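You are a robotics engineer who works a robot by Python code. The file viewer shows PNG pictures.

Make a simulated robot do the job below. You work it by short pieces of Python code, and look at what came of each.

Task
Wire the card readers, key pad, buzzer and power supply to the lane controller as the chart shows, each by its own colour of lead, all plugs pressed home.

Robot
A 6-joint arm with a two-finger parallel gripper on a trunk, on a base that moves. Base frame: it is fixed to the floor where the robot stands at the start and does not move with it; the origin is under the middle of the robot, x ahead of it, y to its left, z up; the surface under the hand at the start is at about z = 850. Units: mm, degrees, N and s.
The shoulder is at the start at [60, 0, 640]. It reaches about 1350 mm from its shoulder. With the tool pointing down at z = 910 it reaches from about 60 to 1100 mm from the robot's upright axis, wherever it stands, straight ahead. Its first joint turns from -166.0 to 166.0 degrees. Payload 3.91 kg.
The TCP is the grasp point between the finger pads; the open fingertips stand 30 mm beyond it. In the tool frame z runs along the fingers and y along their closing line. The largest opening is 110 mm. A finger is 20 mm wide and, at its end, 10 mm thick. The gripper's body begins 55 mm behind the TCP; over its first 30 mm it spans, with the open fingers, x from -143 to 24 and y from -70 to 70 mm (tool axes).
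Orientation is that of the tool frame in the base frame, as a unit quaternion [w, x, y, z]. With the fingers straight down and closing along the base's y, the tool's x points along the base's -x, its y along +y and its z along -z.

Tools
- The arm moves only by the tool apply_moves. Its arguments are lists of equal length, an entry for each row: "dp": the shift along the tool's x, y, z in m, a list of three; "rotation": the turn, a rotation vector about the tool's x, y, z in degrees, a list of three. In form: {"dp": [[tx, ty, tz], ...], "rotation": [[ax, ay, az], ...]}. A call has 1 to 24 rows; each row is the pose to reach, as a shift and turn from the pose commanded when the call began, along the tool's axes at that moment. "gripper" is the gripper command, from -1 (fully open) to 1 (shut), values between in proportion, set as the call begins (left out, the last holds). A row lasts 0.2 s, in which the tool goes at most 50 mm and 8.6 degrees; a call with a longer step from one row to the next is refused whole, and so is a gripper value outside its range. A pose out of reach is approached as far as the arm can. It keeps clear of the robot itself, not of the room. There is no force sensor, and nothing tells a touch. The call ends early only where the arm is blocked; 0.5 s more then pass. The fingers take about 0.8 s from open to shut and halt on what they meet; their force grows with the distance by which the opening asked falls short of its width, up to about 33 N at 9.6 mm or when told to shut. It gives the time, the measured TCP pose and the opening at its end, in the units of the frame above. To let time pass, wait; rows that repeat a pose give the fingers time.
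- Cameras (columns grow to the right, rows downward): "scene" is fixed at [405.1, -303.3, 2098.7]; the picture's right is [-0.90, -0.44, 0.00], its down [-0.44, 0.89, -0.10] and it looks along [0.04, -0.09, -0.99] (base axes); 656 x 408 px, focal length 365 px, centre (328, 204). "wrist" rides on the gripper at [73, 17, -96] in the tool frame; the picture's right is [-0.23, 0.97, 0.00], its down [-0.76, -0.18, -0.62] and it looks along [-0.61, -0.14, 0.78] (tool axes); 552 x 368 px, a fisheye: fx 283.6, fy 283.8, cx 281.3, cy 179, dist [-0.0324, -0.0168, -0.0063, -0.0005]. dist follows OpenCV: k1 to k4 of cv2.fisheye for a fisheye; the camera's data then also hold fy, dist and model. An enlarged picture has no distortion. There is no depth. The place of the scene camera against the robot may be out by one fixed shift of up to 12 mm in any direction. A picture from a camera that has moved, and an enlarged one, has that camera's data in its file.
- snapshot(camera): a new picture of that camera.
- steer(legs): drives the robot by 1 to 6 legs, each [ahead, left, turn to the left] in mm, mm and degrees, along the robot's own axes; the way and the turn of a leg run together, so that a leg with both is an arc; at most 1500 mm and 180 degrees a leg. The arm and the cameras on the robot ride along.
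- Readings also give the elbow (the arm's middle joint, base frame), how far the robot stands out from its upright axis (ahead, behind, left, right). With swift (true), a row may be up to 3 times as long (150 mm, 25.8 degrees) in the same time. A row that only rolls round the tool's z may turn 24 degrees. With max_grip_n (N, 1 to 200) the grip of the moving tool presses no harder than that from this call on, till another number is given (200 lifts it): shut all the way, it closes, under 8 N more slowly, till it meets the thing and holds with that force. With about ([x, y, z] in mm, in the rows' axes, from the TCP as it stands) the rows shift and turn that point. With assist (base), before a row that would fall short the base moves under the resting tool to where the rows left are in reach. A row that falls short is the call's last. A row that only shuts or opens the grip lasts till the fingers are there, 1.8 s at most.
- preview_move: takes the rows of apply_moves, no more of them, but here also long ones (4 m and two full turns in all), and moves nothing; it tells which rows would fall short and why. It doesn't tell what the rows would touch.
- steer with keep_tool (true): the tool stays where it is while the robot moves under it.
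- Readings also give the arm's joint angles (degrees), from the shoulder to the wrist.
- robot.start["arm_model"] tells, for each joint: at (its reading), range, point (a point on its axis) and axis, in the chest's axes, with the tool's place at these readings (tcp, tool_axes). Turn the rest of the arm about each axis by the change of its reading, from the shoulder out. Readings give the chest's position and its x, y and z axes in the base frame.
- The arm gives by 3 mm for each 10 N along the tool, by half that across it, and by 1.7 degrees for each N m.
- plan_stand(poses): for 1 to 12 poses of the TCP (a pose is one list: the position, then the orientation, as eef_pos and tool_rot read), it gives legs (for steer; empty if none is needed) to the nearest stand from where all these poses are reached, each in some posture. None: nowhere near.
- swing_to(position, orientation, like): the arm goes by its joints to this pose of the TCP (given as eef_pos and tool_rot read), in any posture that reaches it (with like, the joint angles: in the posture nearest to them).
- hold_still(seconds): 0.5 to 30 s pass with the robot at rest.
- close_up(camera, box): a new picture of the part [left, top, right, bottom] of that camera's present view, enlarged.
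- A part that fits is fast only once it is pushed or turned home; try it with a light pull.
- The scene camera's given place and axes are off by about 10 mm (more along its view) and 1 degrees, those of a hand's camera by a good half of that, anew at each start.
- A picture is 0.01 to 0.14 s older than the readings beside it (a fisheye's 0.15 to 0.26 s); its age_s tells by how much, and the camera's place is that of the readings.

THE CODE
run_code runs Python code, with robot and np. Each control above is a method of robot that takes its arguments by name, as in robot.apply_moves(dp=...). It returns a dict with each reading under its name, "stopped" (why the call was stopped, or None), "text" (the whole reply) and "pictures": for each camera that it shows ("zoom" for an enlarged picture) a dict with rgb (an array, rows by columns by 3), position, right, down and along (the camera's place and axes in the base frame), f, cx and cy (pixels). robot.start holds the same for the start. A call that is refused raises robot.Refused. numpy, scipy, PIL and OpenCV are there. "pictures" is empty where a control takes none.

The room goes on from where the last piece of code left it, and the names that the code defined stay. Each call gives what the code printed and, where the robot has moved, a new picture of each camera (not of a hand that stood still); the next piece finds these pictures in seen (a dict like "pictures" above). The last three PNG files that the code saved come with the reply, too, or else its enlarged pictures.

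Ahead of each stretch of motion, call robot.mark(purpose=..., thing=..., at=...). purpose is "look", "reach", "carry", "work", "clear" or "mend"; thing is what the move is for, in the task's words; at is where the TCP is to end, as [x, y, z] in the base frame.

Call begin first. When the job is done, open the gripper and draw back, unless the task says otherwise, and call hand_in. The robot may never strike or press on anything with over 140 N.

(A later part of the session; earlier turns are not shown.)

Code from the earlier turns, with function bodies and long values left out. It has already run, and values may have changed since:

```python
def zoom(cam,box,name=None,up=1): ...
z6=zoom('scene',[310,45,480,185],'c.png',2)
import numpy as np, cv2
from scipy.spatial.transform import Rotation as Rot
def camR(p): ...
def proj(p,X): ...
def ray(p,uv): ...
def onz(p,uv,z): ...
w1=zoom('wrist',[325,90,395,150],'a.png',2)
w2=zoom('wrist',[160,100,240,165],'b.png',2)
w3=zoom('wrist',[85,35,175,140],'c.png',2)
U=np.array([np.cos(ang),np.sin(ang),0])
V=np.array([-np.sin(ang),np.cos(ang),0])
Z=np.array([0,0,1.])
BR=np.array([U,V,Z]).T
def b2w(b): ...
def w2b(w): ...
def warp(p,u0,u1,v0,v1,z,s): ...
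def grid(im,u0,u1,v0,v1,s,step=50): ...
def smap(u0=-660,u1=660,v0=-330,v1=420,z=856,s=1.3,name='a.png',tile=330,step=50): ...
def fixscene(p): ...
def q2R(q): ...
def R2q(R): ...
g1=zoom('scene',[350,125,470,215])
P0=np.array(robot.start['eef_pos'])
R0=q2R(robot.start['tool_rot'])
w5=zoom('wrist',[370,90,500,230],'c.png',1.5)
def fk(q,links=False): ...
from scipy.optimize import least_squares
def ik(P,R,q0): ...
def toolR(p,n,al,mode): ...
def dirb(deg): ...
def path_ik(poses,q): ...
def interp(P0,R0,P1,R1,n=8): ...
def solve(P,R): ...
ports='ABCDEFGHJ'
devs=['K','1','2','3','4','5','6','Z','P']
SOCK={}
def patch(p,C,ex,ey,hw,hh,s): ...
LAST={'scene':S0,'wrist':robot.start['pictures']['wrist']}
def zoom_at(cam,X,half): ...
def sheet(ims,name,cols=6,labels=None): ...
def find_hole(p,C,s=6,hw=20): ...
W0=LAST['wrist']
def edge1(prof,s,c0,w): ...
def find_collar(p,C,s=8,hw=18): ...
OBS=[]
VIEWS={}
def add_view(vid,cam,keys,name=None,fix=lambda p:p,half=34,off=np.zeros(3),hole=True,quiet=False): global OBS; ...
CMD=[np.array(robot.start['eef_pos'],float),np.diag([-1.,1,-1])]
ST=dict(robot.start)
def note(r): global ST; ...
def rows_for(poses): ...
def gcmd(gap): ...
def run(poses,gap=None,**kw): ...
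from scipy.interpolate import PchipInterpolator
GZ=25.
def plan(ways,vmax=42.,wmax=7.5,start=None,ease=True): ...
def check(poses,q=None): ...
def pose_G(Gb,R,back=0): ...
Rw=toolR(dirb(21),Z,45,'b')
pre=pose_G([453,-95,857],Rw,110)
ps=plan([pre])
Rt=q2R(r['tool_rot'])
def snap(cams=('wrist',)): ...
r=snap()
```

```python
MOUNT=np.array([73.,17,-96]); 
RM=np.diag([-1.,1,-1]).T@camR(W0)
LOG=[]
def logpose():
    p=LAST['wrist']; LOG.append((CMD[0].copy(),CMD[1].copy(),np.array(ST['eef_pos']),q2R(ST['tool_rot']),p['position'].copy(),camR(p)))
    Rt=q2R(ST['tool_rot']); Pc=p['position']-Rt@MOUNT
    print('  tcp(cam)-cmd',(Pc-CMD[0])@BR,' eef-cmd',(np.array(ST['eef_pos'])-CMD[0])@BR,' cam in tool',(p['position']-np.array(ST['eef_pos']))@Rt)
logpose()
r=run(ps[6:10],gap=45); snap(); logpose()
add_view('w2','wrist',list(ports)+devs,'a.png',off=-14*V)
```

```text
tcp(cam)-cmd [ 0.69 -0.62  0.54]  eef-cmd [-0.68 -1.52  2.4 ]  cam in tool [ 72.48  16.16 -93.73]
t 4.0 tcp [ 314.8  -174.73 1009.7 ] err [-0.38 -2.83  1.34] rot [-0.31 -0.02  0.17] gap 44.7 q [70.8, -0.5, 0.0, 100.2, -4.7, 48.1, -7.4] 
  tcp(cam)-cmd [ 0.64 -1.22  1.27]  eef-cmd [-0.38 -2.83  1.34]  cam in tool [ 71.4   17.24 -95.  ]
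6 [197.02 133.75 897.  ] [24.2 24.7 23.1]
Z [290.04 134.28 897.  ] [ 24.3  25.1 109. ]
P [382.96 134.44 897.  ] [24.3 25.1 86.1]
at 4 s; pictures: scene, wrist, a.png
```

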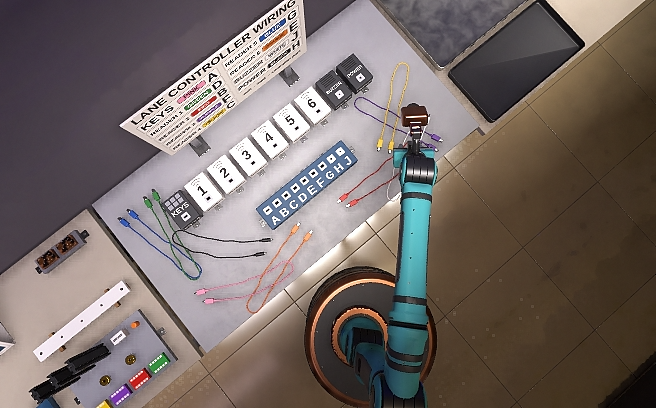

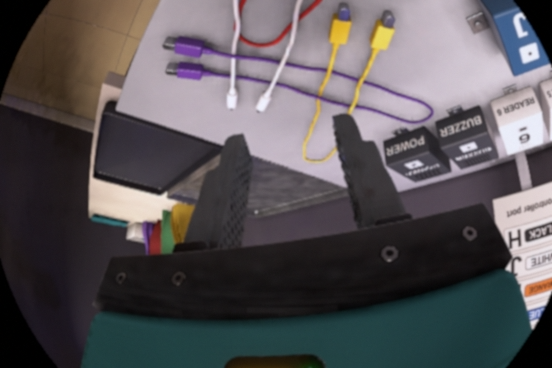

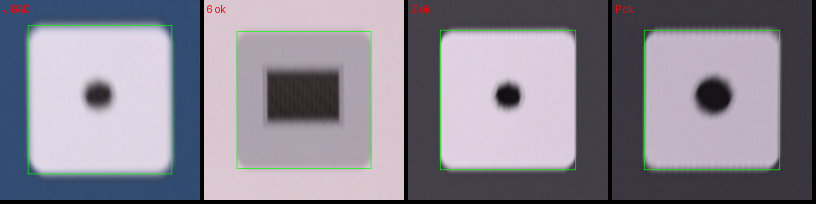

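```python
import inspect
def sockets_from(x):
    out={}
    cu,cv_,cz,cy,du,dv,dz,dy,dpit=x[:9]
    for i,k in enumerate(ports): out[k]=b2w([cu+(i-4)*40*np.cos(cy),cv_+(i-4)*40*np.sin(cy),cz])
    for i,k in enumerate(devs): out[k]=b2w([du+(i-4)*dpit*np.cos(dy),dv+(i-4)*dpit*np.sin(dy),dz])
    return out
CAL={}
EXTRA=[]   # extra residual functions of (wrist corr, scene corr)
def BA(sp=.5,sr=.1,verbose=True):
    wv=[v for v in VIEWS if VIEWS[v]['cam']=='wrist']
    free=sorted({o[1] for o in OBS if o[1] not in ports and o[1] not in devs})
    x0=np.r_[0,-15,888,0,0,135,900,0,95,np.zeros(12),np.zeros(6*len(wv)),np.array([SOCK[k] for k in free]).ravel()]
    def unpack(x):
        S=sockets_from(x)
        for i,k in enumerate(free): S[k]=x[21+6*len(wv)+3*i:][:3]
        cams={}
        for v,d in VIEWS.items():
            if d['cam']=='scene': cams[v]=(d['pos']+x[9:12],d['R']@Rot.from_rotvec(np.radians(x[12:15])).as_matrix())
            else:
                e=x[21+6*wv.index(v):][:6]
                cams[v]=(d['pos']+d['R']@x[15:18]+e[:3],Rot.from_rotvec(np.radians(e[3:])).as_matrix()@d['R']@Rot.from_rotvec(np.radians(x[18:21])).as_matrix())
        return S,cams
    def f(x):
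        S,cams=unpack(x); r=[]
        for v,k,d in OBS:
            c,R=cams[v]; X=(S[k]-c)@R; r.extend((X-d*(X@d))/(0.12 if k in ports or k in devs else .3))
        r=np.r_[r,x[9:12]/12,x[12:15]/.8,x[15:18]/4,x[18:21]/.5,(x[21:21+6*len(wv)].reshape(-1,6)/np.array([sp]*3+[sr]*3)).ravel()]
        for g in EXTRA: r=np.r_[r,g(x)]
        return r
    s=least_squares(f,x0,loss='soft_l1',f_scale=2.,x_scale='jac'); x=s.x
    sd=np.sqrt(np.diag(np.linalg.pinv(s.jac.T@s.jac)))
    S,cams=unpack(x); CAL.update(x=x,S=S,cams=cams,sd=sd)
    if verbose:
        print('rms',np.sqrt(np.mean(s.fun[:3*len(OBS)]**2)).round(2))
        print('ctrl',x[:3],np.degrees(x[3]).round(2),'+-',sd[:3]); print('dev',x[4:7],np.degrees(x[7]).round(2),x[8].round(2),'+-',sd[4:7])
        print('scene',x[9:15],'+-',sd[9:15]); print('wrist',x[15:21],'+-',sd[15:21],' cam in tool',MOUNT+RM@x[15:18])
        print('views',{v:x[21+6*i:27+6*i].round(2).tolist() for i,v in enumerate(wv[-6:],max(0,len(wv)-6))})
        for k in free: print(k,w2b(S[k]))
    return x
def fixwrist(p):
    x=CAL['x']; R=camR(p); q=dict(p); q['position']=p['position']+R@x[15:18]; R=R@Rot.from_rotvec(np.radians(x[18:21])).as_matrix()
    q['right'],q['down'],q['along']=R.T; return q
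def fixscene(p):
    x=CAL['x']; R=camR(p); q=dict(p); q['position']=p['position']+x[9:12]; R=R@Rot.from_rotvec(np.radians(x[12:15])).as_matrix()
    q['right'],q['down'],q['along']=R.T; return q
BA();
f1=zoom('wrist',[205,120,275,190],'a.png',1.5)
f2=zoom('wrist',[315,100,385,170],'b.png',1.5)
```

```text
rms 0.29
ctrl [  3.32 -23.42 886.71] 0.43 +- [2.77 3.01 4.29]
dev [  2.1  135.99 886.73] 0.44 96.39 +- [3.44 3.01 4.5 ]
scene [-5.38 15.5  23.27 -0.11  0.95 -0.47] +- [6.61 3.46 4.35 0.27 0.23 0.38]
wrist [-4.5  -4.   -5.59  0.03 -0.29 -0.36] +- [2.28 3.62 2.64 0.19 0.29 0.28]  cam in tool [ 80.45  14.11 -97.9 ]
views {'w0': [0.0, 0.13, 0.5, 0.02, -0.12, 0.1], 'w1': [0.14, -0.43, -0.28, -0.04, 0.0, -0.17], 'w2': [-0.13, 0.25, -0.2, 0.13, 0.04, 0.03]}
at 4 s; pictures: a.png, b.png
```

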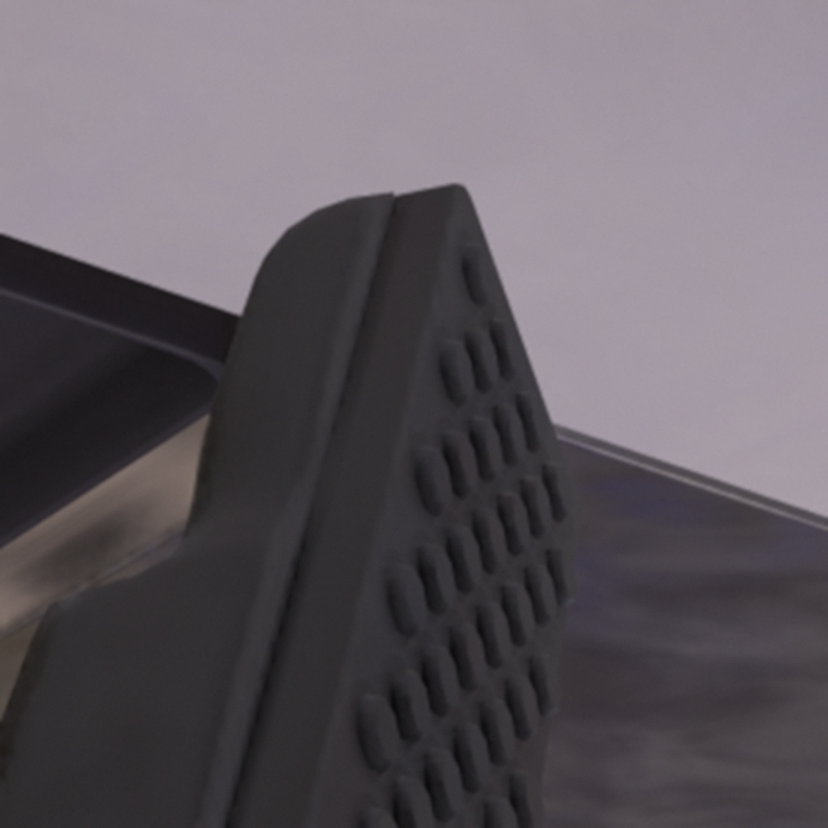

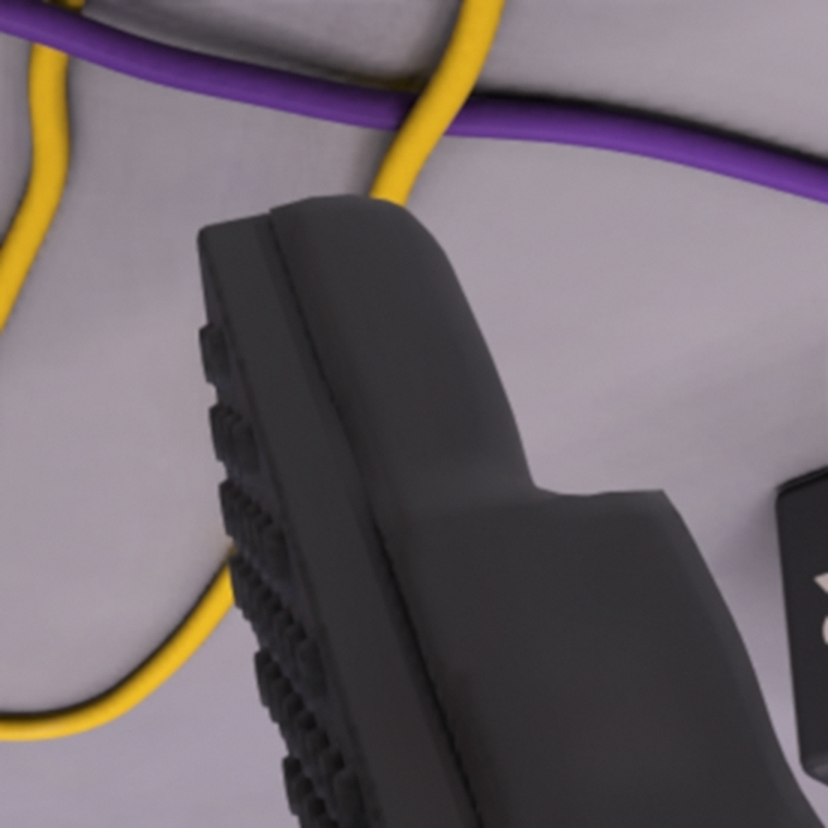

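```python
def cray(p,uv): return ray(p,uv)[0]@camR(p)
FT=[(cray(w5,np.array([116,218])/1.5),+55.2,1),(cray(w5,np.array([111,348])/1.5),+55.2,-1),
    (cray(w2,np.array([446,748])/2),-55.2,1),(cray(w2,np.array([620,1085])/2),-55.2,-1),
    (cray(f1,np.array([462,183])/1.5),-22.35,1),(cray(f2,np.array([199,229])/1.5),22.35,1)]
def cam_in_tool(x): return MOUNT+RM@x[15:18], RM@Rot.from_rotvec(np.radians(x[18:21])).as_matrix()
for x in (np.zeros(30),CAL['x']):
    c,R=cam_in_tool(x)
    print([ (c+(R@d)*(y+np.sign(y)*.6-c[1])/(R@d)[1]).round(1).tolist() for d,y,s in FT])
    print([ (c+(R@d)*(30-c[2])/(R@d)[2]).round(1).tolist() for d,y,s in FT])
def fres(x,hw=None):
    c,R=cam_in_tool(x); r=[]
    for d,y,s in FT:
        X=(np.array([s*hw,y+np.sign(y)*.6,30])-c)@R; r.extend(X-d*(X@d))
    return np.array(r)
for hw in (8,9,10):
    def ff(y):
        x=np.zeros(30); x[15:21]=y; return np.r_[fres(x,hw)/.2,y[:3]/5,y[3:]/.5]
    s=least_squares(ff,np.zeros(6)); x=np.zeros(30); x[15:21]=s.x; print(hw,s.cost,s.x,cam_in_tool(x)[0])
```

```text
[[15.4, 55.8, 16.3], [-0.9, 55.8, 16.4], [2.8, -55.8, 42.5], [-18.0, -55.8, 42.4], [-0.8, -23.0, 49.3], [38.8, 23.0, -29.1]]
[[8.4, 60.5, 30.0], [-9.8, 60.5, 30.0], [9.1, -49.2, 30.0], [-9.8, -49.3, 30.0], [9.0, -17.6, 30.0], [8.7, 28.2, 30.0]]
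[[17.7, 55.8, 25.7], [-0.1, 55.8, 25.7], [14.1, -55.8, 33.1], [-5.7, -55.8, 33.1], [13.8, -23.0, 33.6], [25.8, 23.0, 9.8]]
[[15.5, 57.3, 30.0], [-2.9, 57.3, 30.0], [15.6, -54.2, 30.0], [-3.6, -54.1, 30.0], [15.6, -21.9, 30.0], [15.6, 24.6, 30.0]]
8 102.74620887392113 [-2.45  5.26 -0.33  1.6  -1.01 -0.52] [ 69.74  13.72 -99.52]
9 15.578005751896585 [-3.75  2.09 -1.32  0.43 -0.58 -0.31] [ 73.05  13.16 -98.33]
10 18.168000912192067 [-5.18 -1.9  -2.3  -1.04 -0.12 -0.07] [ 77.02  12.62 -96.62]
at 4 s; pictures: none, as the robot has not moved
```

```python
EXTRA[:]=[lambda x: fres(x,9.6)/.4, lambda x: np.array([(x[2]-x[6])/.5,(x[3]-x[7])/.002])]
BA();
def wpatch(Cb,hw=40,hh=30,s=8,cam='wrist',step=10):
    C=b2w(Cb); fx=fixwrist if cam=='wrist' else fixscene
    keep=LAST[cam]; LAST[cam]=fx(keep)
    try: p=fx(zoom_at(cam,C,max(hw,hh)*1.25))
    finally: LAST[cam]=keep
    return np.array(grid(patch(p,C,U,V,hw,hh,s),Cb[0]-hw,Cb[0]+hw,Cb[1]-hh,Cb[1]+hh,s,step)),p
a,pw2=wpatch([455,-115,857],50,50,7); b,_=wpatch([300,-100,864],50,50,7); c,_=wpatch([300,-100,864],50,50,7,'scene')
sheet([a,b,c],'a.png',3)
```

```text
rms 0.39
ctrl [  5.87 -16.58 889.35] 0.01 +- [0.88 1.31 0.77]
dev [  5.8  142.79 889.69] 0.02 96.39 +- [1.39 1.37 1.01]
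scene [-0.31 11.78 25.81 -0.07  0.95 -0.04] +- [6.36 2.7  1.41 0.25 0.22 0.21]
wrist [-3.82  0.73 -2.54 -0.05 -0.59 -0.13] +- [0.52 0.41 0.54 0.14 0.18 0.14]  cam in tool [ 74.85  13.51 -98.44]
views {'w0': [-0.86, -0.43, 1.9, -0.0, -0.11, -0.03], 'w1': [0.16, 0.16, -0.33, -0.0, 0.01, -0.2], 'w2': [0.56, 0.22, -0.76, 0.25, 0.07, 0.2]}
at 4 s; pictures: none, as the robot has not moved
```

View /workdir/runs/start0/a.png

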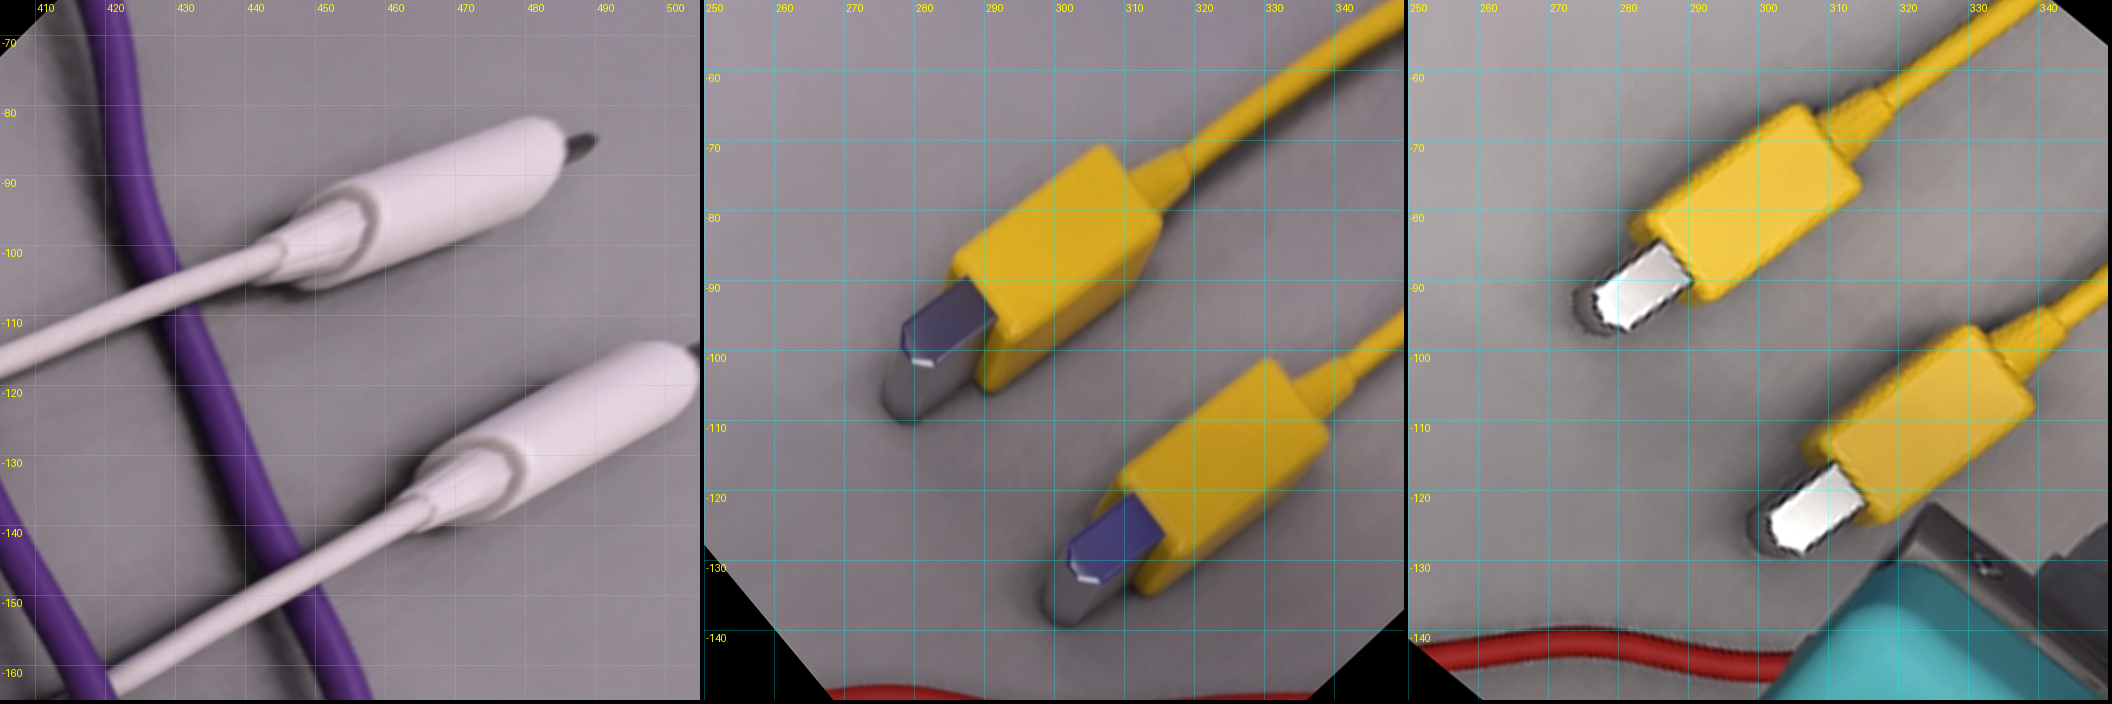

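```python
def tri(rays):
    A=np.zeros((3,3)); b=np.zeros(3)
    for c,d in rays:
        M=np.eye(3)-np.outer(d,d); A+=M; b+=M@c
    X=np.linalg.solve(A,b); return X,[round(float(np.linalg.norm(np.cross(X-c,d))),1) for c,d in rays]
def pr(p,uv): return (p['position'],ray(p,uv)[0])
def through(p,Xb): d=b2w(Xb)-p['position']; return (p['position'],d/np.linalg.norm(d))
X,e=tri([pr(fixscene(z6),np.array([805,384])/2),pr(fixwrist(w3),np.array([502,981])/2),through(pw2,[490.3,-84.6,857])]); print('white tip',w2b(X),e)
sc=fixscene(LAST['scene'])
for a,b,c in (([306.6,-70.8,864],[305.8,-65,864],[474,596]),([315,-81.5,864],[314.5,-76,864],[393,503]),([293.6,-98,864],[293.2,-92.5,864],[570,403])):
    pass
X,e=tri([through(sc,[305.8,-65,864]),through(pw2,[306.6,-70.8,864]),pr(fixwrist(w2),np.array([668,838])/2)]); print('yellow corner',w2b(X),e)
X,e=tri([through(sc,[330,-96.5,864]),through(pw2,[330.8,-101.3,864]),pr(fixwrist(w2),np.array([472,597])/2)]); print('yellow corner',w2b(X),e)
print(w2b(pw2['position']))
a,_=wpatch([205,-30,846],25,25,10); b,_=wpatch([205,-30,846],25,25,10,'scene')
c,_=wpatch([385,110,846],25,25,10); d,_=wpatch([385,110,846],25,25,10,'scene')
sheet([a,b,c,d],'a.png',2)
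```

```text
white tip [493.14 -80.77 852.31] [1.5, 2.9, 2.4]
yellow corner [307.83 -64.76 856.85] [0.6, 1.6, 1.9]
yellow corner [331.97 -96.76 857.94] [0.8, 1.9, 2.0]
[ 227.12 -249.15 1052.44]
at 4 s; pictures: a.png
```

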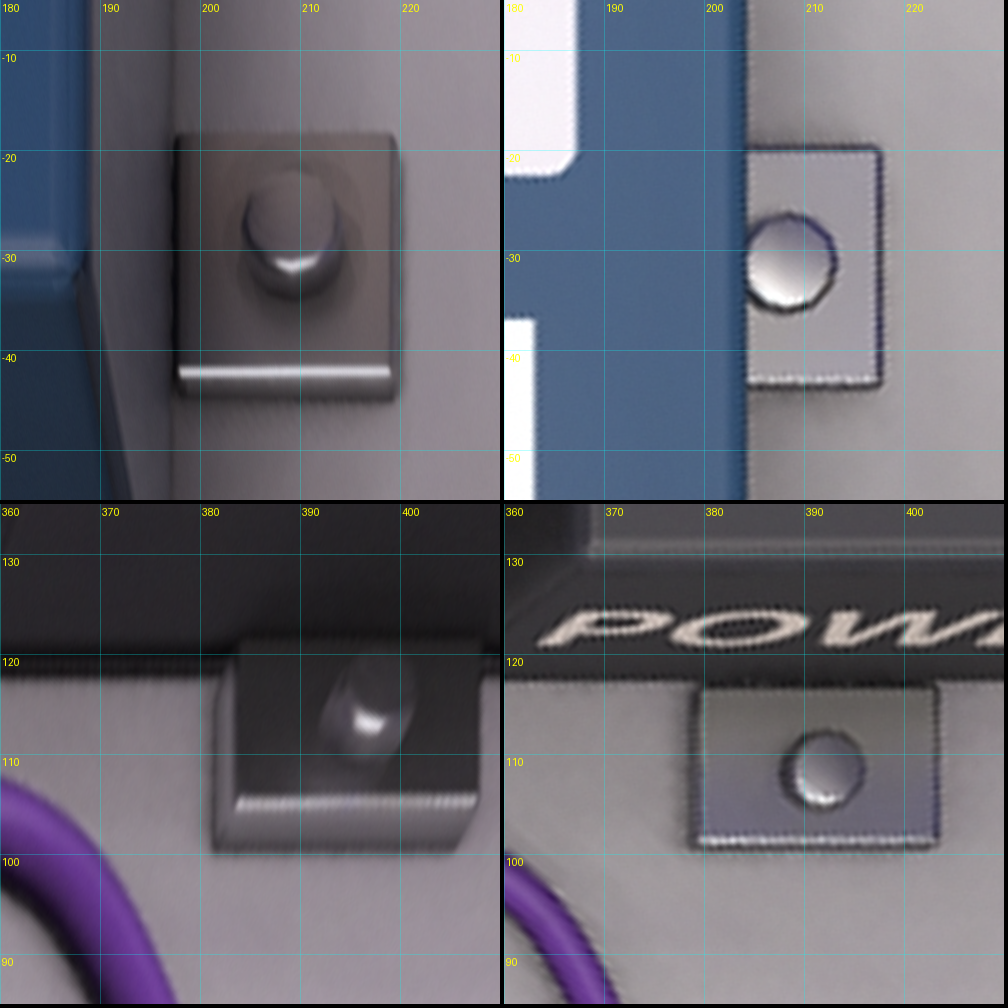

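```python
TZ=845.5
def grasp_pose(Fb,deg,al,mode='b',d=19.,clear=1.,pitch=0.,zc=None):
    """Fb: bench u,v of the body's front face centre; low finger corner d mm behind it"""
    p=dirb(deg); R=toolR(p,Z,al,mode); cor=np.array([10. if mode=='b' else -10.,0,30])
    C=b2w([Fb[0],Fb[1],(TZ if zc is None else zc)+clear])-d*p
    return (C-R@cor,R)
def backoff(pose,b): return (pose[0]-pose[1][:,2]*b,pose[1])
def shifted(pose,db): return (pose[0]+BR@np.array(db,float),pose[1])
gp=grasp_pose([482,-85.5],22,45); pre=backoff(gp,50)
ps=plan([pre]); check(ps); print(len(ps))
robot.mark(purpose='reach',thing='white lead, first plug',at=[float(x) for x in gp[0]])
r=run(ps,gap=30); snap(); logpose()
a,pw=wpatch([470,-90,852],40,30,10); b,psn=wpatch([470,-90,852],40,30,10,'scene')
sheet([a,b],'a.png',2)
g=zoom('scene',[375,80,475,200],'b.png',2)
```

```text
qmin [ 70.   1.   0. 101. -33.  30.  -3.   0.] qmax [ 71.  11.   0. 101.  -6.  45.  46.   0.] maxstep [ 0.  3.  0.  1.  8.  5. 13.  0.]
6
t 5.9 tcp [ 418.47 -114.31  912.2 ] err [-0.02 -3.15  2.06] rot [ 0.05 -0.18  0.21] gap 30.1 q [69.7, 10.3, 0.0, 101.0, -32.7, 29.8, 45.2] 
  tcp(cam)-cmd [ 2.24 -0.02  0.29]  eef-cmd [-0.02 -3.15  2.06]  cam in tool [ 71.95  19.05 -92.43]
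at 6 s; pictures: scene, wrist, a.png, b.png
```

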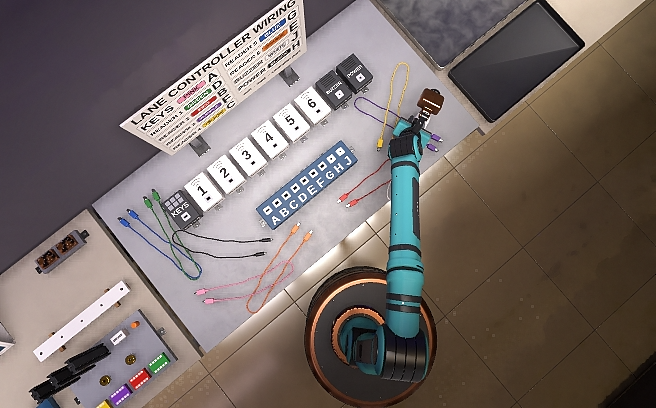

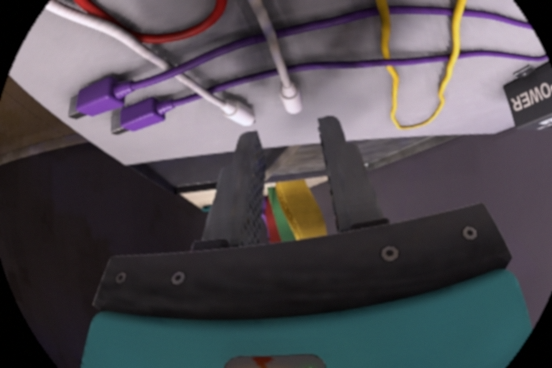

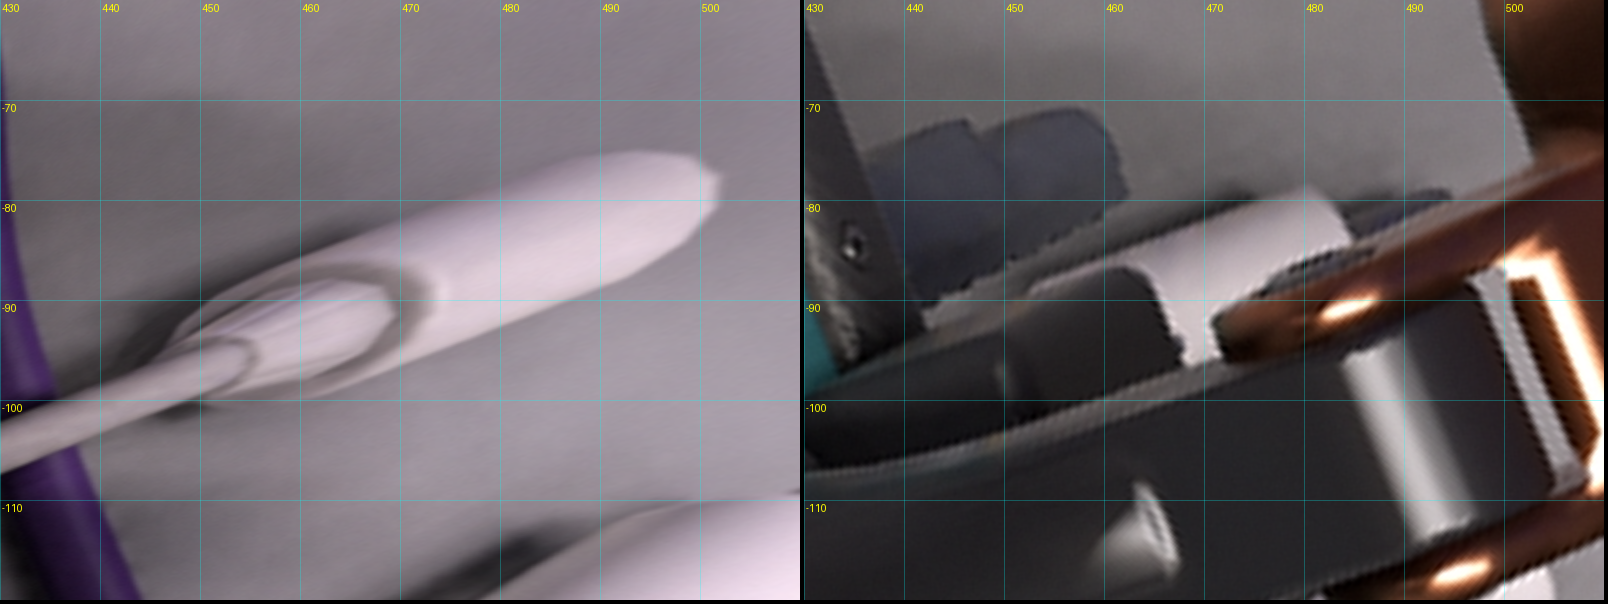

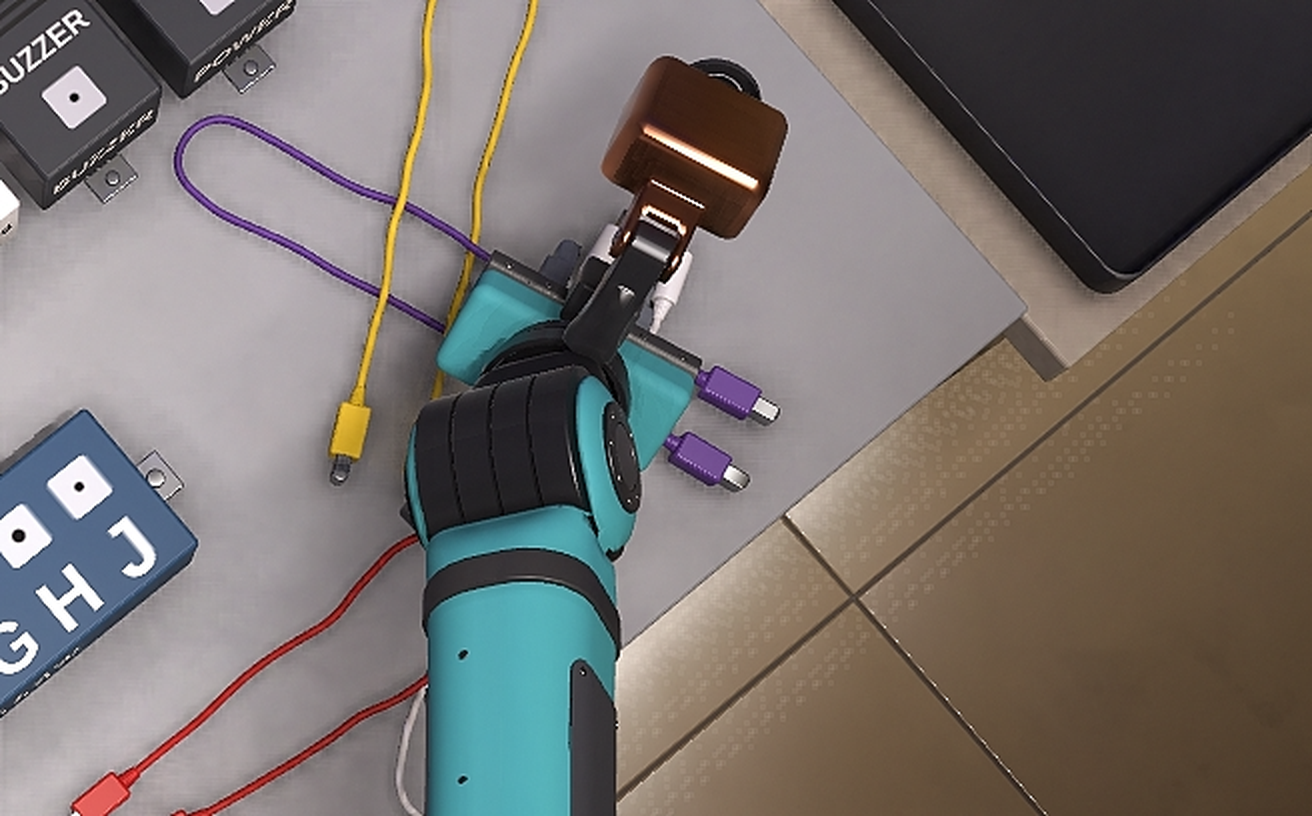

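```python
def intool(p,P,R):
    q=dict(p); q['position']=(p['position']-P)@R
    for k in ('right','down','along'): q[k]=np.array(p[k])@R
    return q
ga=intool(fixscene(g1),P0,R0); gb=intool(fixscene(g),CMD[0],CMD[1])
for nm,a,b in (('top edge y-',(385,163),(760,190)),('top edge y+',(300,360),(640,126)),('far y+',(215,380),(662,58)),('far y-',(300,203),(788,125)),('near y+',(370,428),(603,172)),('near y-',(472,213),(735,238)),('lens',(228,295),(733,62)),('hinge y+',(460,365),(620,238))):
    X,e=tri([pr(ga,np.array(a)/2),pr(gb,np.array(b)/2)]); print(nm,X,e)
for L in LOG: print(w2b(L[2])-w2b(L[0]), (L[4]-L[0])@L[1], np.degrees(Rot.from_matrix(L[5]@RM.T@L[1].T).as_rotvec())@BR, np.degrees(Rot.from_matrix(L[3]@L[1].T).as_rotvec())@BR)
print(w2b(fk(ST['joint angles'])[0])-w2b(CMD[0]))
print(ST['text'])
rr=robot.preview_move(dp=[[0,0,0]],rotation=[[0,0,0]]); print(rr)
```

```text
top edge y- [-131.55  -31.02 -117.2 ] [2.2, 2.2]
top edge y+ [-128.64   26.97 -108.03] [2.6, 2.6]
far y+ [-146.45   32.28  -67.44] [1.8, 1.8]
far y- [-145.69  -29.57  -61.63] [0.9, 0.9]
near y+ [-101.81   32.09 -101.21] [0.7, 0.7]
near y- [-103.08  -34.17 -102.74] [1.5, 1.5]
lens [-153.77    3.19  -49.24] [1.4, 1.4]
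hinge y+ [ -89.03   12.24 -127.95] [0.8, 0.8]
[-0.68 -1.52  2.4 ] [ 73.31  15.63 -96.61] [ 0.07 -0.17  0.17] [-0.04  0.13  0.19]
[-0.38 -2.83  1.34] [ 72.65  15.32 -97.41] [-0.2  -0.13  0.01] [-0.31 -0.02  0.17]
[-0.02 -3.15  2.06] [ 71.69  15.71 -94.54] [-0.06 -0.3   0.1 ] [ 0.05 -0.18  0.21]
[-2.08 -5.19  4.97]
t: 5.9
eef_pos: [291.5, -783.8, 912.2]
tool_rot: [0.267, 0.663, 0.642, -0.276]
finger_gap: 30.1
joint angles: [69.7, 10.3, 0.0, 101.0, -32.7, 29.8, 45.2]
elbow: [112.0, -144.1, 1212.4]
joints allow a turn about the tool's z of: [120.0, -210.0]
robot x, y, heading: [-0.2, -0.0, 0.1]
stands out: [370.0, 305.0, 305.0, 848.0]
chest position: [60.5, -1.2, 639.3]
chest axes: [[1.0, 0.0, -0.002], [0.0, 1.0, 0.0028], [0.002, -0.0028, 1.0]]
{'stopped': None, 'text': 'every row is in reach', 'every row is in reach': '', 'pictures': {}}
at 6 s; pictures: scene, wrist
```

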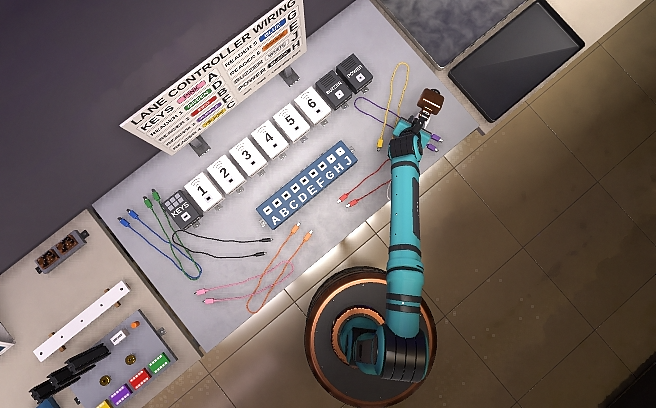

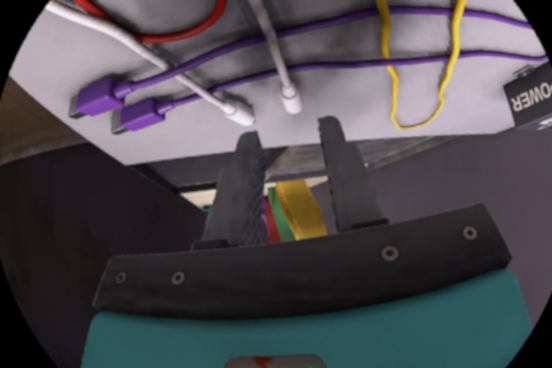

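```python
from scipy.spatial import ConvexHull
from scipy.ndimage import map_coordinates, gaussian_filter1d
HUE=dict(red=358,orange=23,yellow=46,green=130,blue=222,purple=274,pink=338)
def plugness(rgb,col):
    a=cv2.GaussianBlur(rgb,(0,0),0.8).astype(np.float32)/255; h=cv2.cvtColor(a,cv2.COLOR_RGB2HSV)
    if col=='white': return h[...,2]*np.clip((0.35-h[...,1])/.1,0,1)*2.5
    if col=='black': return (1-h[...,2])*2.5
    dh=np.abs((h[...,0]-HUE[col]+180)%360-180); s0={'pink':.2}.get(col,.3)
    return np.clip((h[...,1]-s0)/.2,0,1)*np.clip((22-dh)/8,0,1)*np.clip((h[...,2]-.08)/.05,0,1)
_sp=np.array([[np.cos(a)*np.cos(b),np.sin(a)*np.cos(b),np.sin(b)] for a in np.arange(12)*np.pi/6 for b in (-1.05,-.52,0,.52,1.05)]+[[0,0,1],[0,0,-1]])
# plug frame: x = nose direction, y = across (closing line), z = 'up' face; origin = centre of the body's front face
def body_pts(dim,rnd=False,r=1.2):
    L,W,H=dim
    if rnd:
        a=np.arange(36)*np.pi/18; out=[]
        for x,rr in ((0,W/2-r),(-.3*r,W/2-.3*r),(-r,W/2),(-L+r,W/2),(-L+.3*r,W/2-.3*r),(-L,W/2-r)): out.append(np.c_[np.full(36,x),rr*np.cos(a),rr*np.sin(a)])
        return np.vstack(out)
    c=np.array([[x,y,z] for x in(-r,-L+r) for y in (W/2-r,r-W/2) for z in (H/2-r,r-H/2)])
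    return (c[:,None]+r*_sp[None]).reshape(-1,3)
def contour(p,X,n=90):
    q=proj(p,X); h=ConvexHull(q).vertices; Q=q[h]; Qn=np.roll(Q,-1,0); l=np.linalg.norm(Qn-Q,axis=1); c=np.r_[0,np.cumsum(l)]
    s=(np.arange(n)+.5)/n*c[-1]; i=np.searchsorted(c,s)-1; t=(s-c[i])/l[i]
    d=(Qn-Q)[i]/l[i][:,None]; nr=np.c_[d[:,1],-d[:,0]]
    return h[i],np.roll(h,-1)[i],t,Q[i]+(Qn-Q)[i]*t[:,None],nr
def edges(p,pn,q,nr,rng,col):
    s=np.arange(-rng-6,rng+6.01,.5); P=q[:,None]+nr[:,None]*s[None,:,None]-.5
    pr_=map_coordinates(pn,[P[...,1],P[...,0]],order=1,mode='nearest'); out=np.full(len(q),np.nan)
    rgb=np.stack([map_coordinates(p['rgb'][...,k].astype(np.float32),[P[...,1],P[...,0]],order=1,mode='nearest') for k in range(3)],-1)
    g=-gaussian_filter1d(pr_,2.5,axis=1,order=1)*2; h,w=pn.shape
    for i in range(len(q)):
        if not(3<q[i,0]<w-3 and 3<q[i,1]<h-3): continue
        sc=g[i]*np.exp(-.5*(s/(rng*.9))**2); sc[:12]=0; sc[-12:]=0; j=np.argmax(sc)
        if g[i,j]<(.03 if col in('white','black') else .08): continue
        gm=np.linalg.norm(gaussian_filter1d(rgb[i],1.5,axis=0,order=1),axis=1); lo=j-5; k=lo+np.argmax(gm[lo:j+6])
        ww=np.maximum(gm[k-4:k+5]-.5*gm[k],0); out[i]=(ww*s[k-4:k+5]).sum()/ww.sum()
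    return out
def fit(pics,col,x0,model,prior,rngs=(3,2,1.2,.8,.6),mask=None):
    """model(x)-> list of world point sets (one per picture); prior(x)->residuals"""
    x=np.array(x0,float); pns=[plugness(p['rgb'],col) for p in pics]
    for rg in rngs:
        data=[]
        for k,(p,pn,X) in enumerate(zip(pics,pns,model(x))):
            a,b,t,q,nr=contour(p,X); ppm=p['f']/((X.mean(0)-p['position'])@p['along'])
            e=edges(p,pn,q,nr,max(3,rg*ppm),col); ok=~np.isnan(e)
            if mask is not None: ok&=mask(p,q)
            data.append((a[ok],b[ok],t[ok],(q+nr*np.nan_to_num(e)[:,None])[ok],nr[ok],ppm))
        def f(x):
            r=[]
            for p,X,(a,b,t,q,nr,ppm) in zip(pics,model(x),data):
                if len(a): r.append(((proj(p,X[a])*(1-t[:,None])+proj(p,X[b])*t[:,None]-q)*nr).sum(1)/ppm/.25)
            return np.concatenate(r+[prior(x)])
        n=sum(len(d[0]) for d in data)
        def loss(z):
            c=max(rg,.5)**2*2; o=np.empty((3,len(z))); u=1+z/c; o[0]=c*np.log(u); o[1]=1/u; o[2]=-1/(c*u*u); o[0,n:]=z[n:]; o[1,n:]=1; o[2,n:]=0; return o
        s=least_squares(f,x,loss=loss,x_scale='jac',max_nfev=25); x=s.x
    res=s.fun[:n]*.25
    return x,dict(n=[len(d[0]) for d in data],med=float(np.median(np.abs(res))) if n else 9,inl=int((np.abs(res)<.3).sum()),data=data,sd=np.sqrt(np.abs(np.diag(np.linalg.pinv(s.jac.T@s.jac)))))
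def overlay(p,Xs,pts=None,size=560,pad=1.0):
    q=np.vstack([proj(p,X) for X in Xs]); c=(q.min(0)+q.max(0))/2; h=(q.max(0)-q.min(0)).max()*pad; k=size/(2*h)
    M=np.array([[k,0,size/2-k*(c[0]-.5)-.5],[0,k,size/2-k*(c[1]-.5)-.5]]); im=cv2.warpAffine(p['rgb'],M,(size,size),flags=cv2.INTER_CUBIC)
    for X in Xs:
        q=proj(p,X); Q=(q[ConvexHull(q).vertices]-c)*k+size/2-.5
        cv2.polylines(im,[np.round(Q*8).astype(np.int32)],True,(0,255,0),1,cv2.LINE_AA,3)
    if pts is not None:
        for u in (pts-c)*k+size/2: cv2.circle(im,(int(u[0]),int(u[1])),1,(0,255,255),-1)
    return im
def plugR(yaw,pitch=0,roll=0): return BR@Rot.from_euler('ZYX',[yaw,pitch,roll],degrees=True).as_matrix()
def zfix(cam,X,half):
    fx=fixwrist if cam=='wrist' else fixscene; keep=LAST[cam]; LAST[cam]=fx(keep)
    try: return fx(zoom_at(cam,X,half))
    finally: LAST[cam]=keep
a,_=wpatch([455,-195,858],50,40,8); b,_=wpatch([455,-195,858],50,40,8,'scene'); sheet([a,b],'a.png',2)
```

```text
at 6 s; pictures: a.png
```

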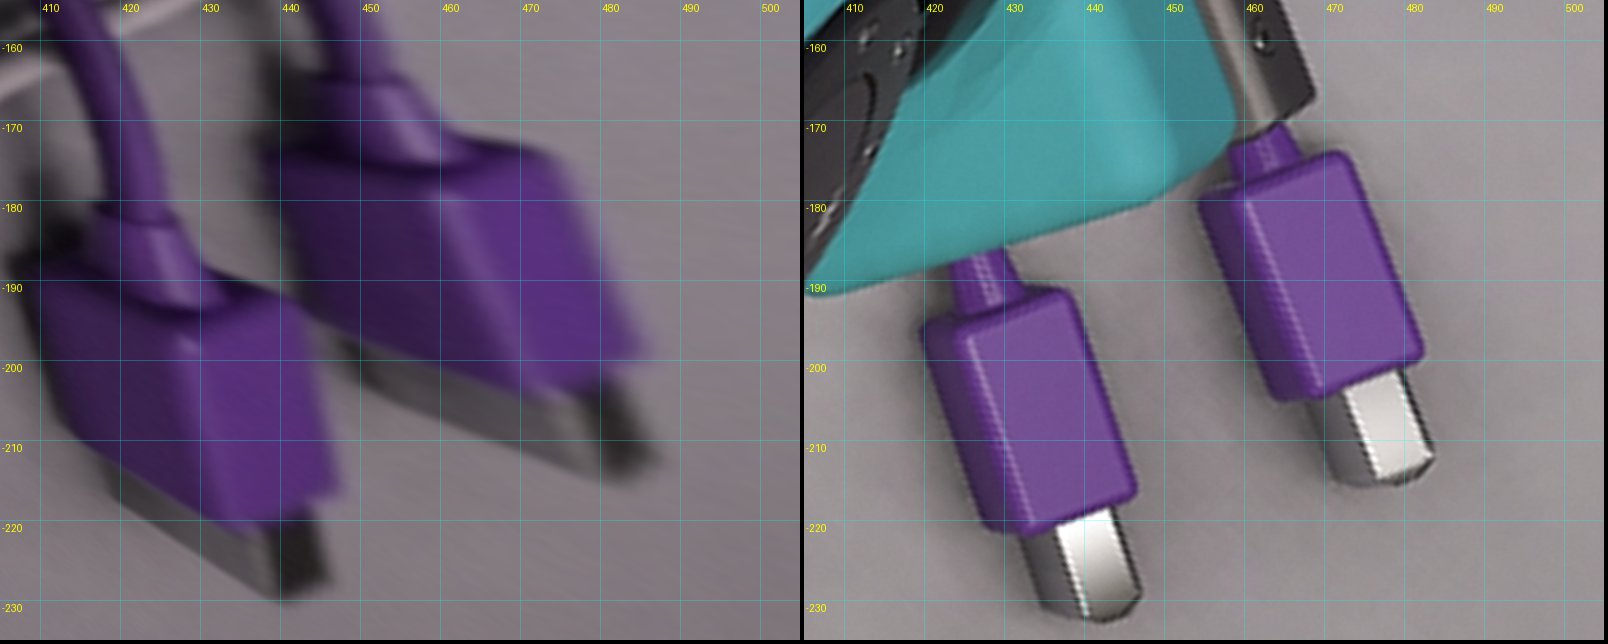

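```python
def fit_dims(p,col,F,yaw,fixz=None,H0=14,rnd=False,L0=28,W0=16,sL=2):
    def model(x): return [b2w(x[:3])+body_pts(x[5:8],rnd)@plugR(x[3],x[4]).T]
    def prior(x): return np.r_[(x[2]-F[2])/(.05 if fixz else 5),x[4]/.5,(x[5]-L0)/sL,(x[6]-W0)/2,(x[7]-H0)/2]
    x,inf=fit([p],col,[*F,yaw,0,L0,W0,H0],model,prior)
    print(col,x,inf['n'],inf['inl'],round(inf['med'],2),inf['sd'][[2,5,6,7]])
    return overlay(p,model(x),inf['data'][0][3],480,.75)
ims=[]
ims.append(fit_dims(zfix('scene',b2w([437,-210,852]),60),'purple',[437,-219,852],-72,True))
ims.append(fit_dims(zfix('scene',b2w([-120,-115,852]),60),'orange',[-110,-112,852],13,True))
ims.append(fit_dims(zfix('scene',b2w([75,-135,852]),60),'red',[61,-138,852],180,True))
ims.append(fit_dims(zfix('wrist',b2w([432,-206,852]),32),'purple',[437,-219,852],-72,L0=28,sL=.02))
ims.append(fit_dims(zfix('wrist',b2w([466,-190,852]),32),'purple',[472,-202,852],-69,L0=28,sL=.02))
ims.append(fit_dims(fixwrist(w1),'red',[61,-138,852],180,L0=28,sL=.02))
sheet(ims,'a.png',3)
```

```text
purple [ 439.74 -219.64  852.    -71.18    0.24   28.41   15.46   14.58] [84] 75 0.04 [0.05 0.16 0.37 0.96]
orange [-110.56 -118.28  852.     14.3    -0.09   27.81   15.72   14.18] [81] 81 0.02 [0.05 0.16 0.17 1.97]
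red [  62.13 -133.39  852.    182.8     0.01   27.32   15.96   13.91] [12] 9 0.09 [0.05 0.6  2.   1.98]
purple [ 445.94 -222.32  849.15  -74.48    0.69   28.     16.59   13.42] [84] 72 0.08 [0.6  0.02 0.32 0.16]
purple [ 474.31 -201.22  853.62  -66.09   -0.27   28.     15.23   13.04] [81] 73 0.07 [0.62 0.02 0.32 0.15]
red [  64.08 -143.29  852.24  180.94    0.03   28.     15.94   13.21] [14] 11 0.03 [4.95 0.02 2.   1.19]
at 6 s; pictures: a.png
```

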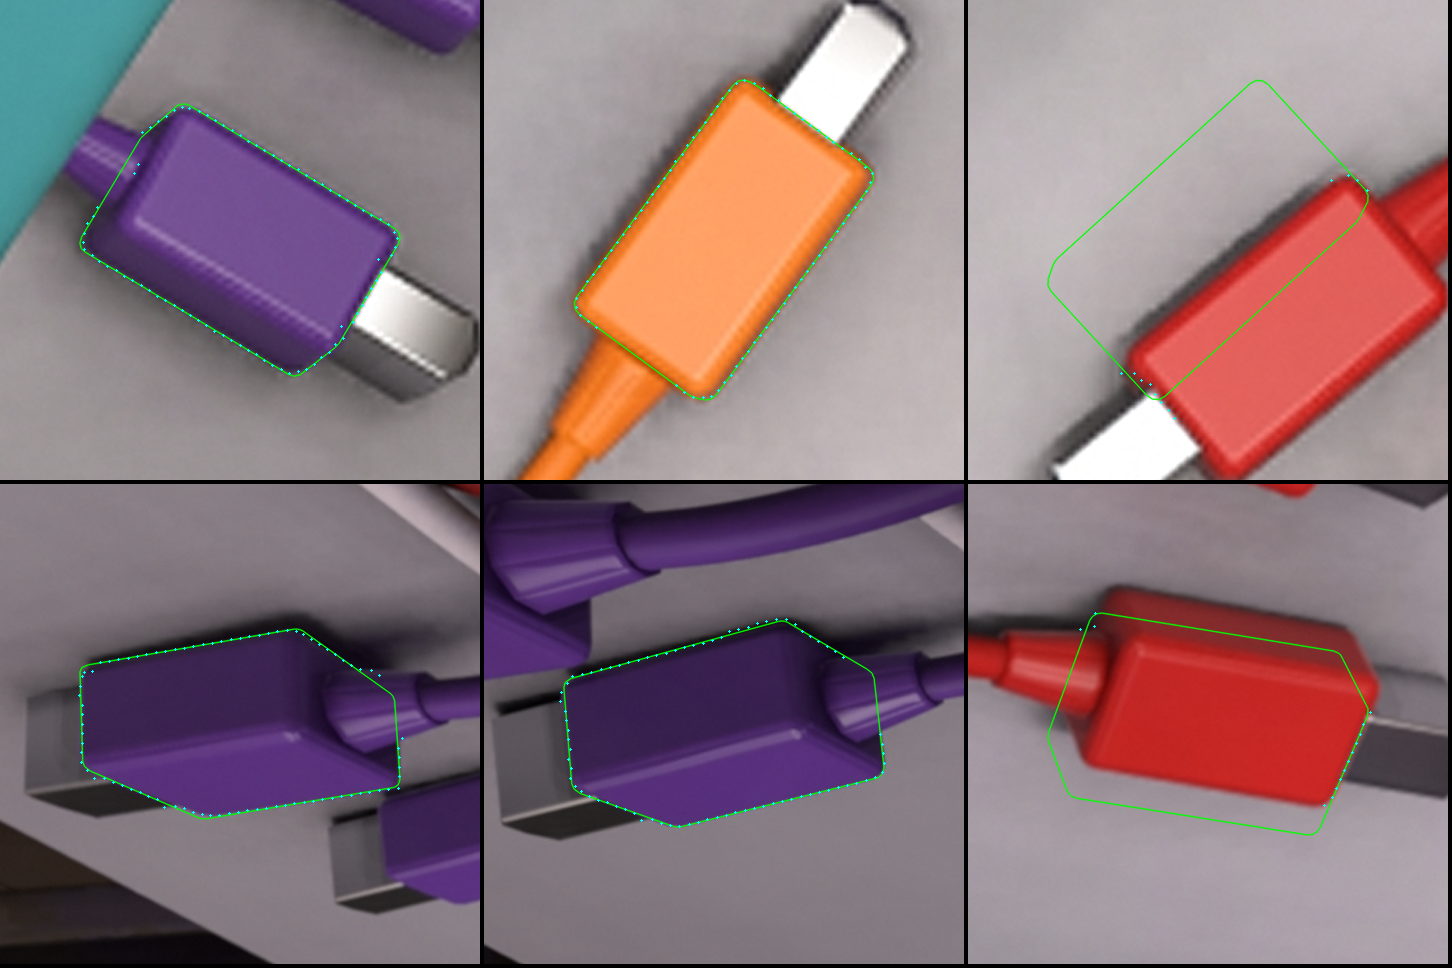

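```python
DIM={c:(28,15.9,13) for c in HUE}
def fit_lying(pics,col,F,yaw,sz=5,dim=None,free=False,rngs=(3,2,1.2,.8,.6),pitch=0,roll=0,sp=.5,sr=.5,mask=None):
    rnd=col in('white','black'); dim=dim or DIM[col]
    def model(x): return [b2w(x[:3])+body_pts(x[6:9],rnd)@plugR(*x[3:6]).T]*len(pics)
    def prior(x): return np.r_[(x[:2]-F[:2])/10,(x[2]-F[2])/sz,(x[3]-yaw)/15,(x[4]-pitch)/sp,(x[5]-roll)/sr,(x[6:9]-dim)/(2 if free else .01)]
    x,inf=fit(pics,col,[*F,yaw,pitch,roll,*dim],model,prior,rngs,mask)
    print(col,x,inf['n'],inf['inl'],round(inf['med'],2),'sd',inf['sd'][:6])
    return x,[overlay(p,[X],d[3],480,.85) for p,X,d in zip(pics,model(x),inf['data'])]
ims=[]
for F,yaw in (([440,-219.6,852],-71),([474,-202,852],-68)):
    x,o=fit_lying([zfix('wrist',b2w(F)+12*V-5*U,32)],'purple',F,yaw); ims+=o
    x,o=fit_lying([zfix('scene',b2w(F),60)],'purple',F,yaw,sz=.05); 
x,o=fit_lying([fixscene(z6)],'white',[483,-84.5,852],21,sz=.05,dim=(28,13,13),free=True); ims+=o
x,o=fit_lying([fixwrist(w3)],'white',[479,-87,852],21,sz=.05,dim=(28,13,13),free=True); ims+=o
x,o=fit_lying([pw2],'white',[483,-84.5,852],21,sz=.05,dim=(28,13,13),free=True); ims+=o
x,o=fit_lying([zfix('wrist',b2w([470,-90,852]),25)],'white',[486,-83.5,852],21,sz=3,dim=(28,13,13)); ims+=o
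sheet(ims,'a.png',3)
```

```text
purple [ 442.63 -220.57  851.    -72.98    1.2     0.2    28.     15.9    13.  ] [83] 66 0.13 sd [0.53 0.3  0.28 0.81 0.46 0.45]
purple [ 439.72 -219.6   852.    -71.17    0.36   -0.43   28.     15.9    13.  ] [84] 72 0.09 sd [0.09 0.1  0.05 0.38 0.49 0.44]
purple [ 476.71 -201.87  852.58  -66.63   -0.61   -0.11   28.     15.9    13.  ] [82] 76 0.07 sd [0.56 0.25 0.26 0.99 0.4  0.42]
purple [ 475.79 -202.56  852.    -68.85   -0.31   -0.37   28.     15.9    13.  ] [82] 73 0.06 sd [0.09 0.09 0.05 0.36 0.48 0.43]
white [483.02 -84.77 852.    20.58   0.01   0.    25.19  11.04  13.  ] [90] 79 0.14 sd [0.13 0.11 0.05 0.43 0.5  0.5 ]
white [478.12 -85.98 852.    20.09   0.03  -0.02  28.86  12.42  13.  ] [85] 73 0.06 sd [0.11 0.1  0.05 0.37 0.5  0.5 ]
white [484.42 -85.43 852.    19.95  -0.02  -0.    28.94  13.    13.  ] [87] 75 0.06 sd [0.17 0.12 0.05 0.34 0.49 0.5 ]
white [480.03 -85.16 853.87  21.02   0.13  -0.01  28.    13.    13.  ] [77] 76 0.04 sd [0.85 0.29 0.32 0.24 0.38 0.5 ]
at 6 s; pictures: a.png
```

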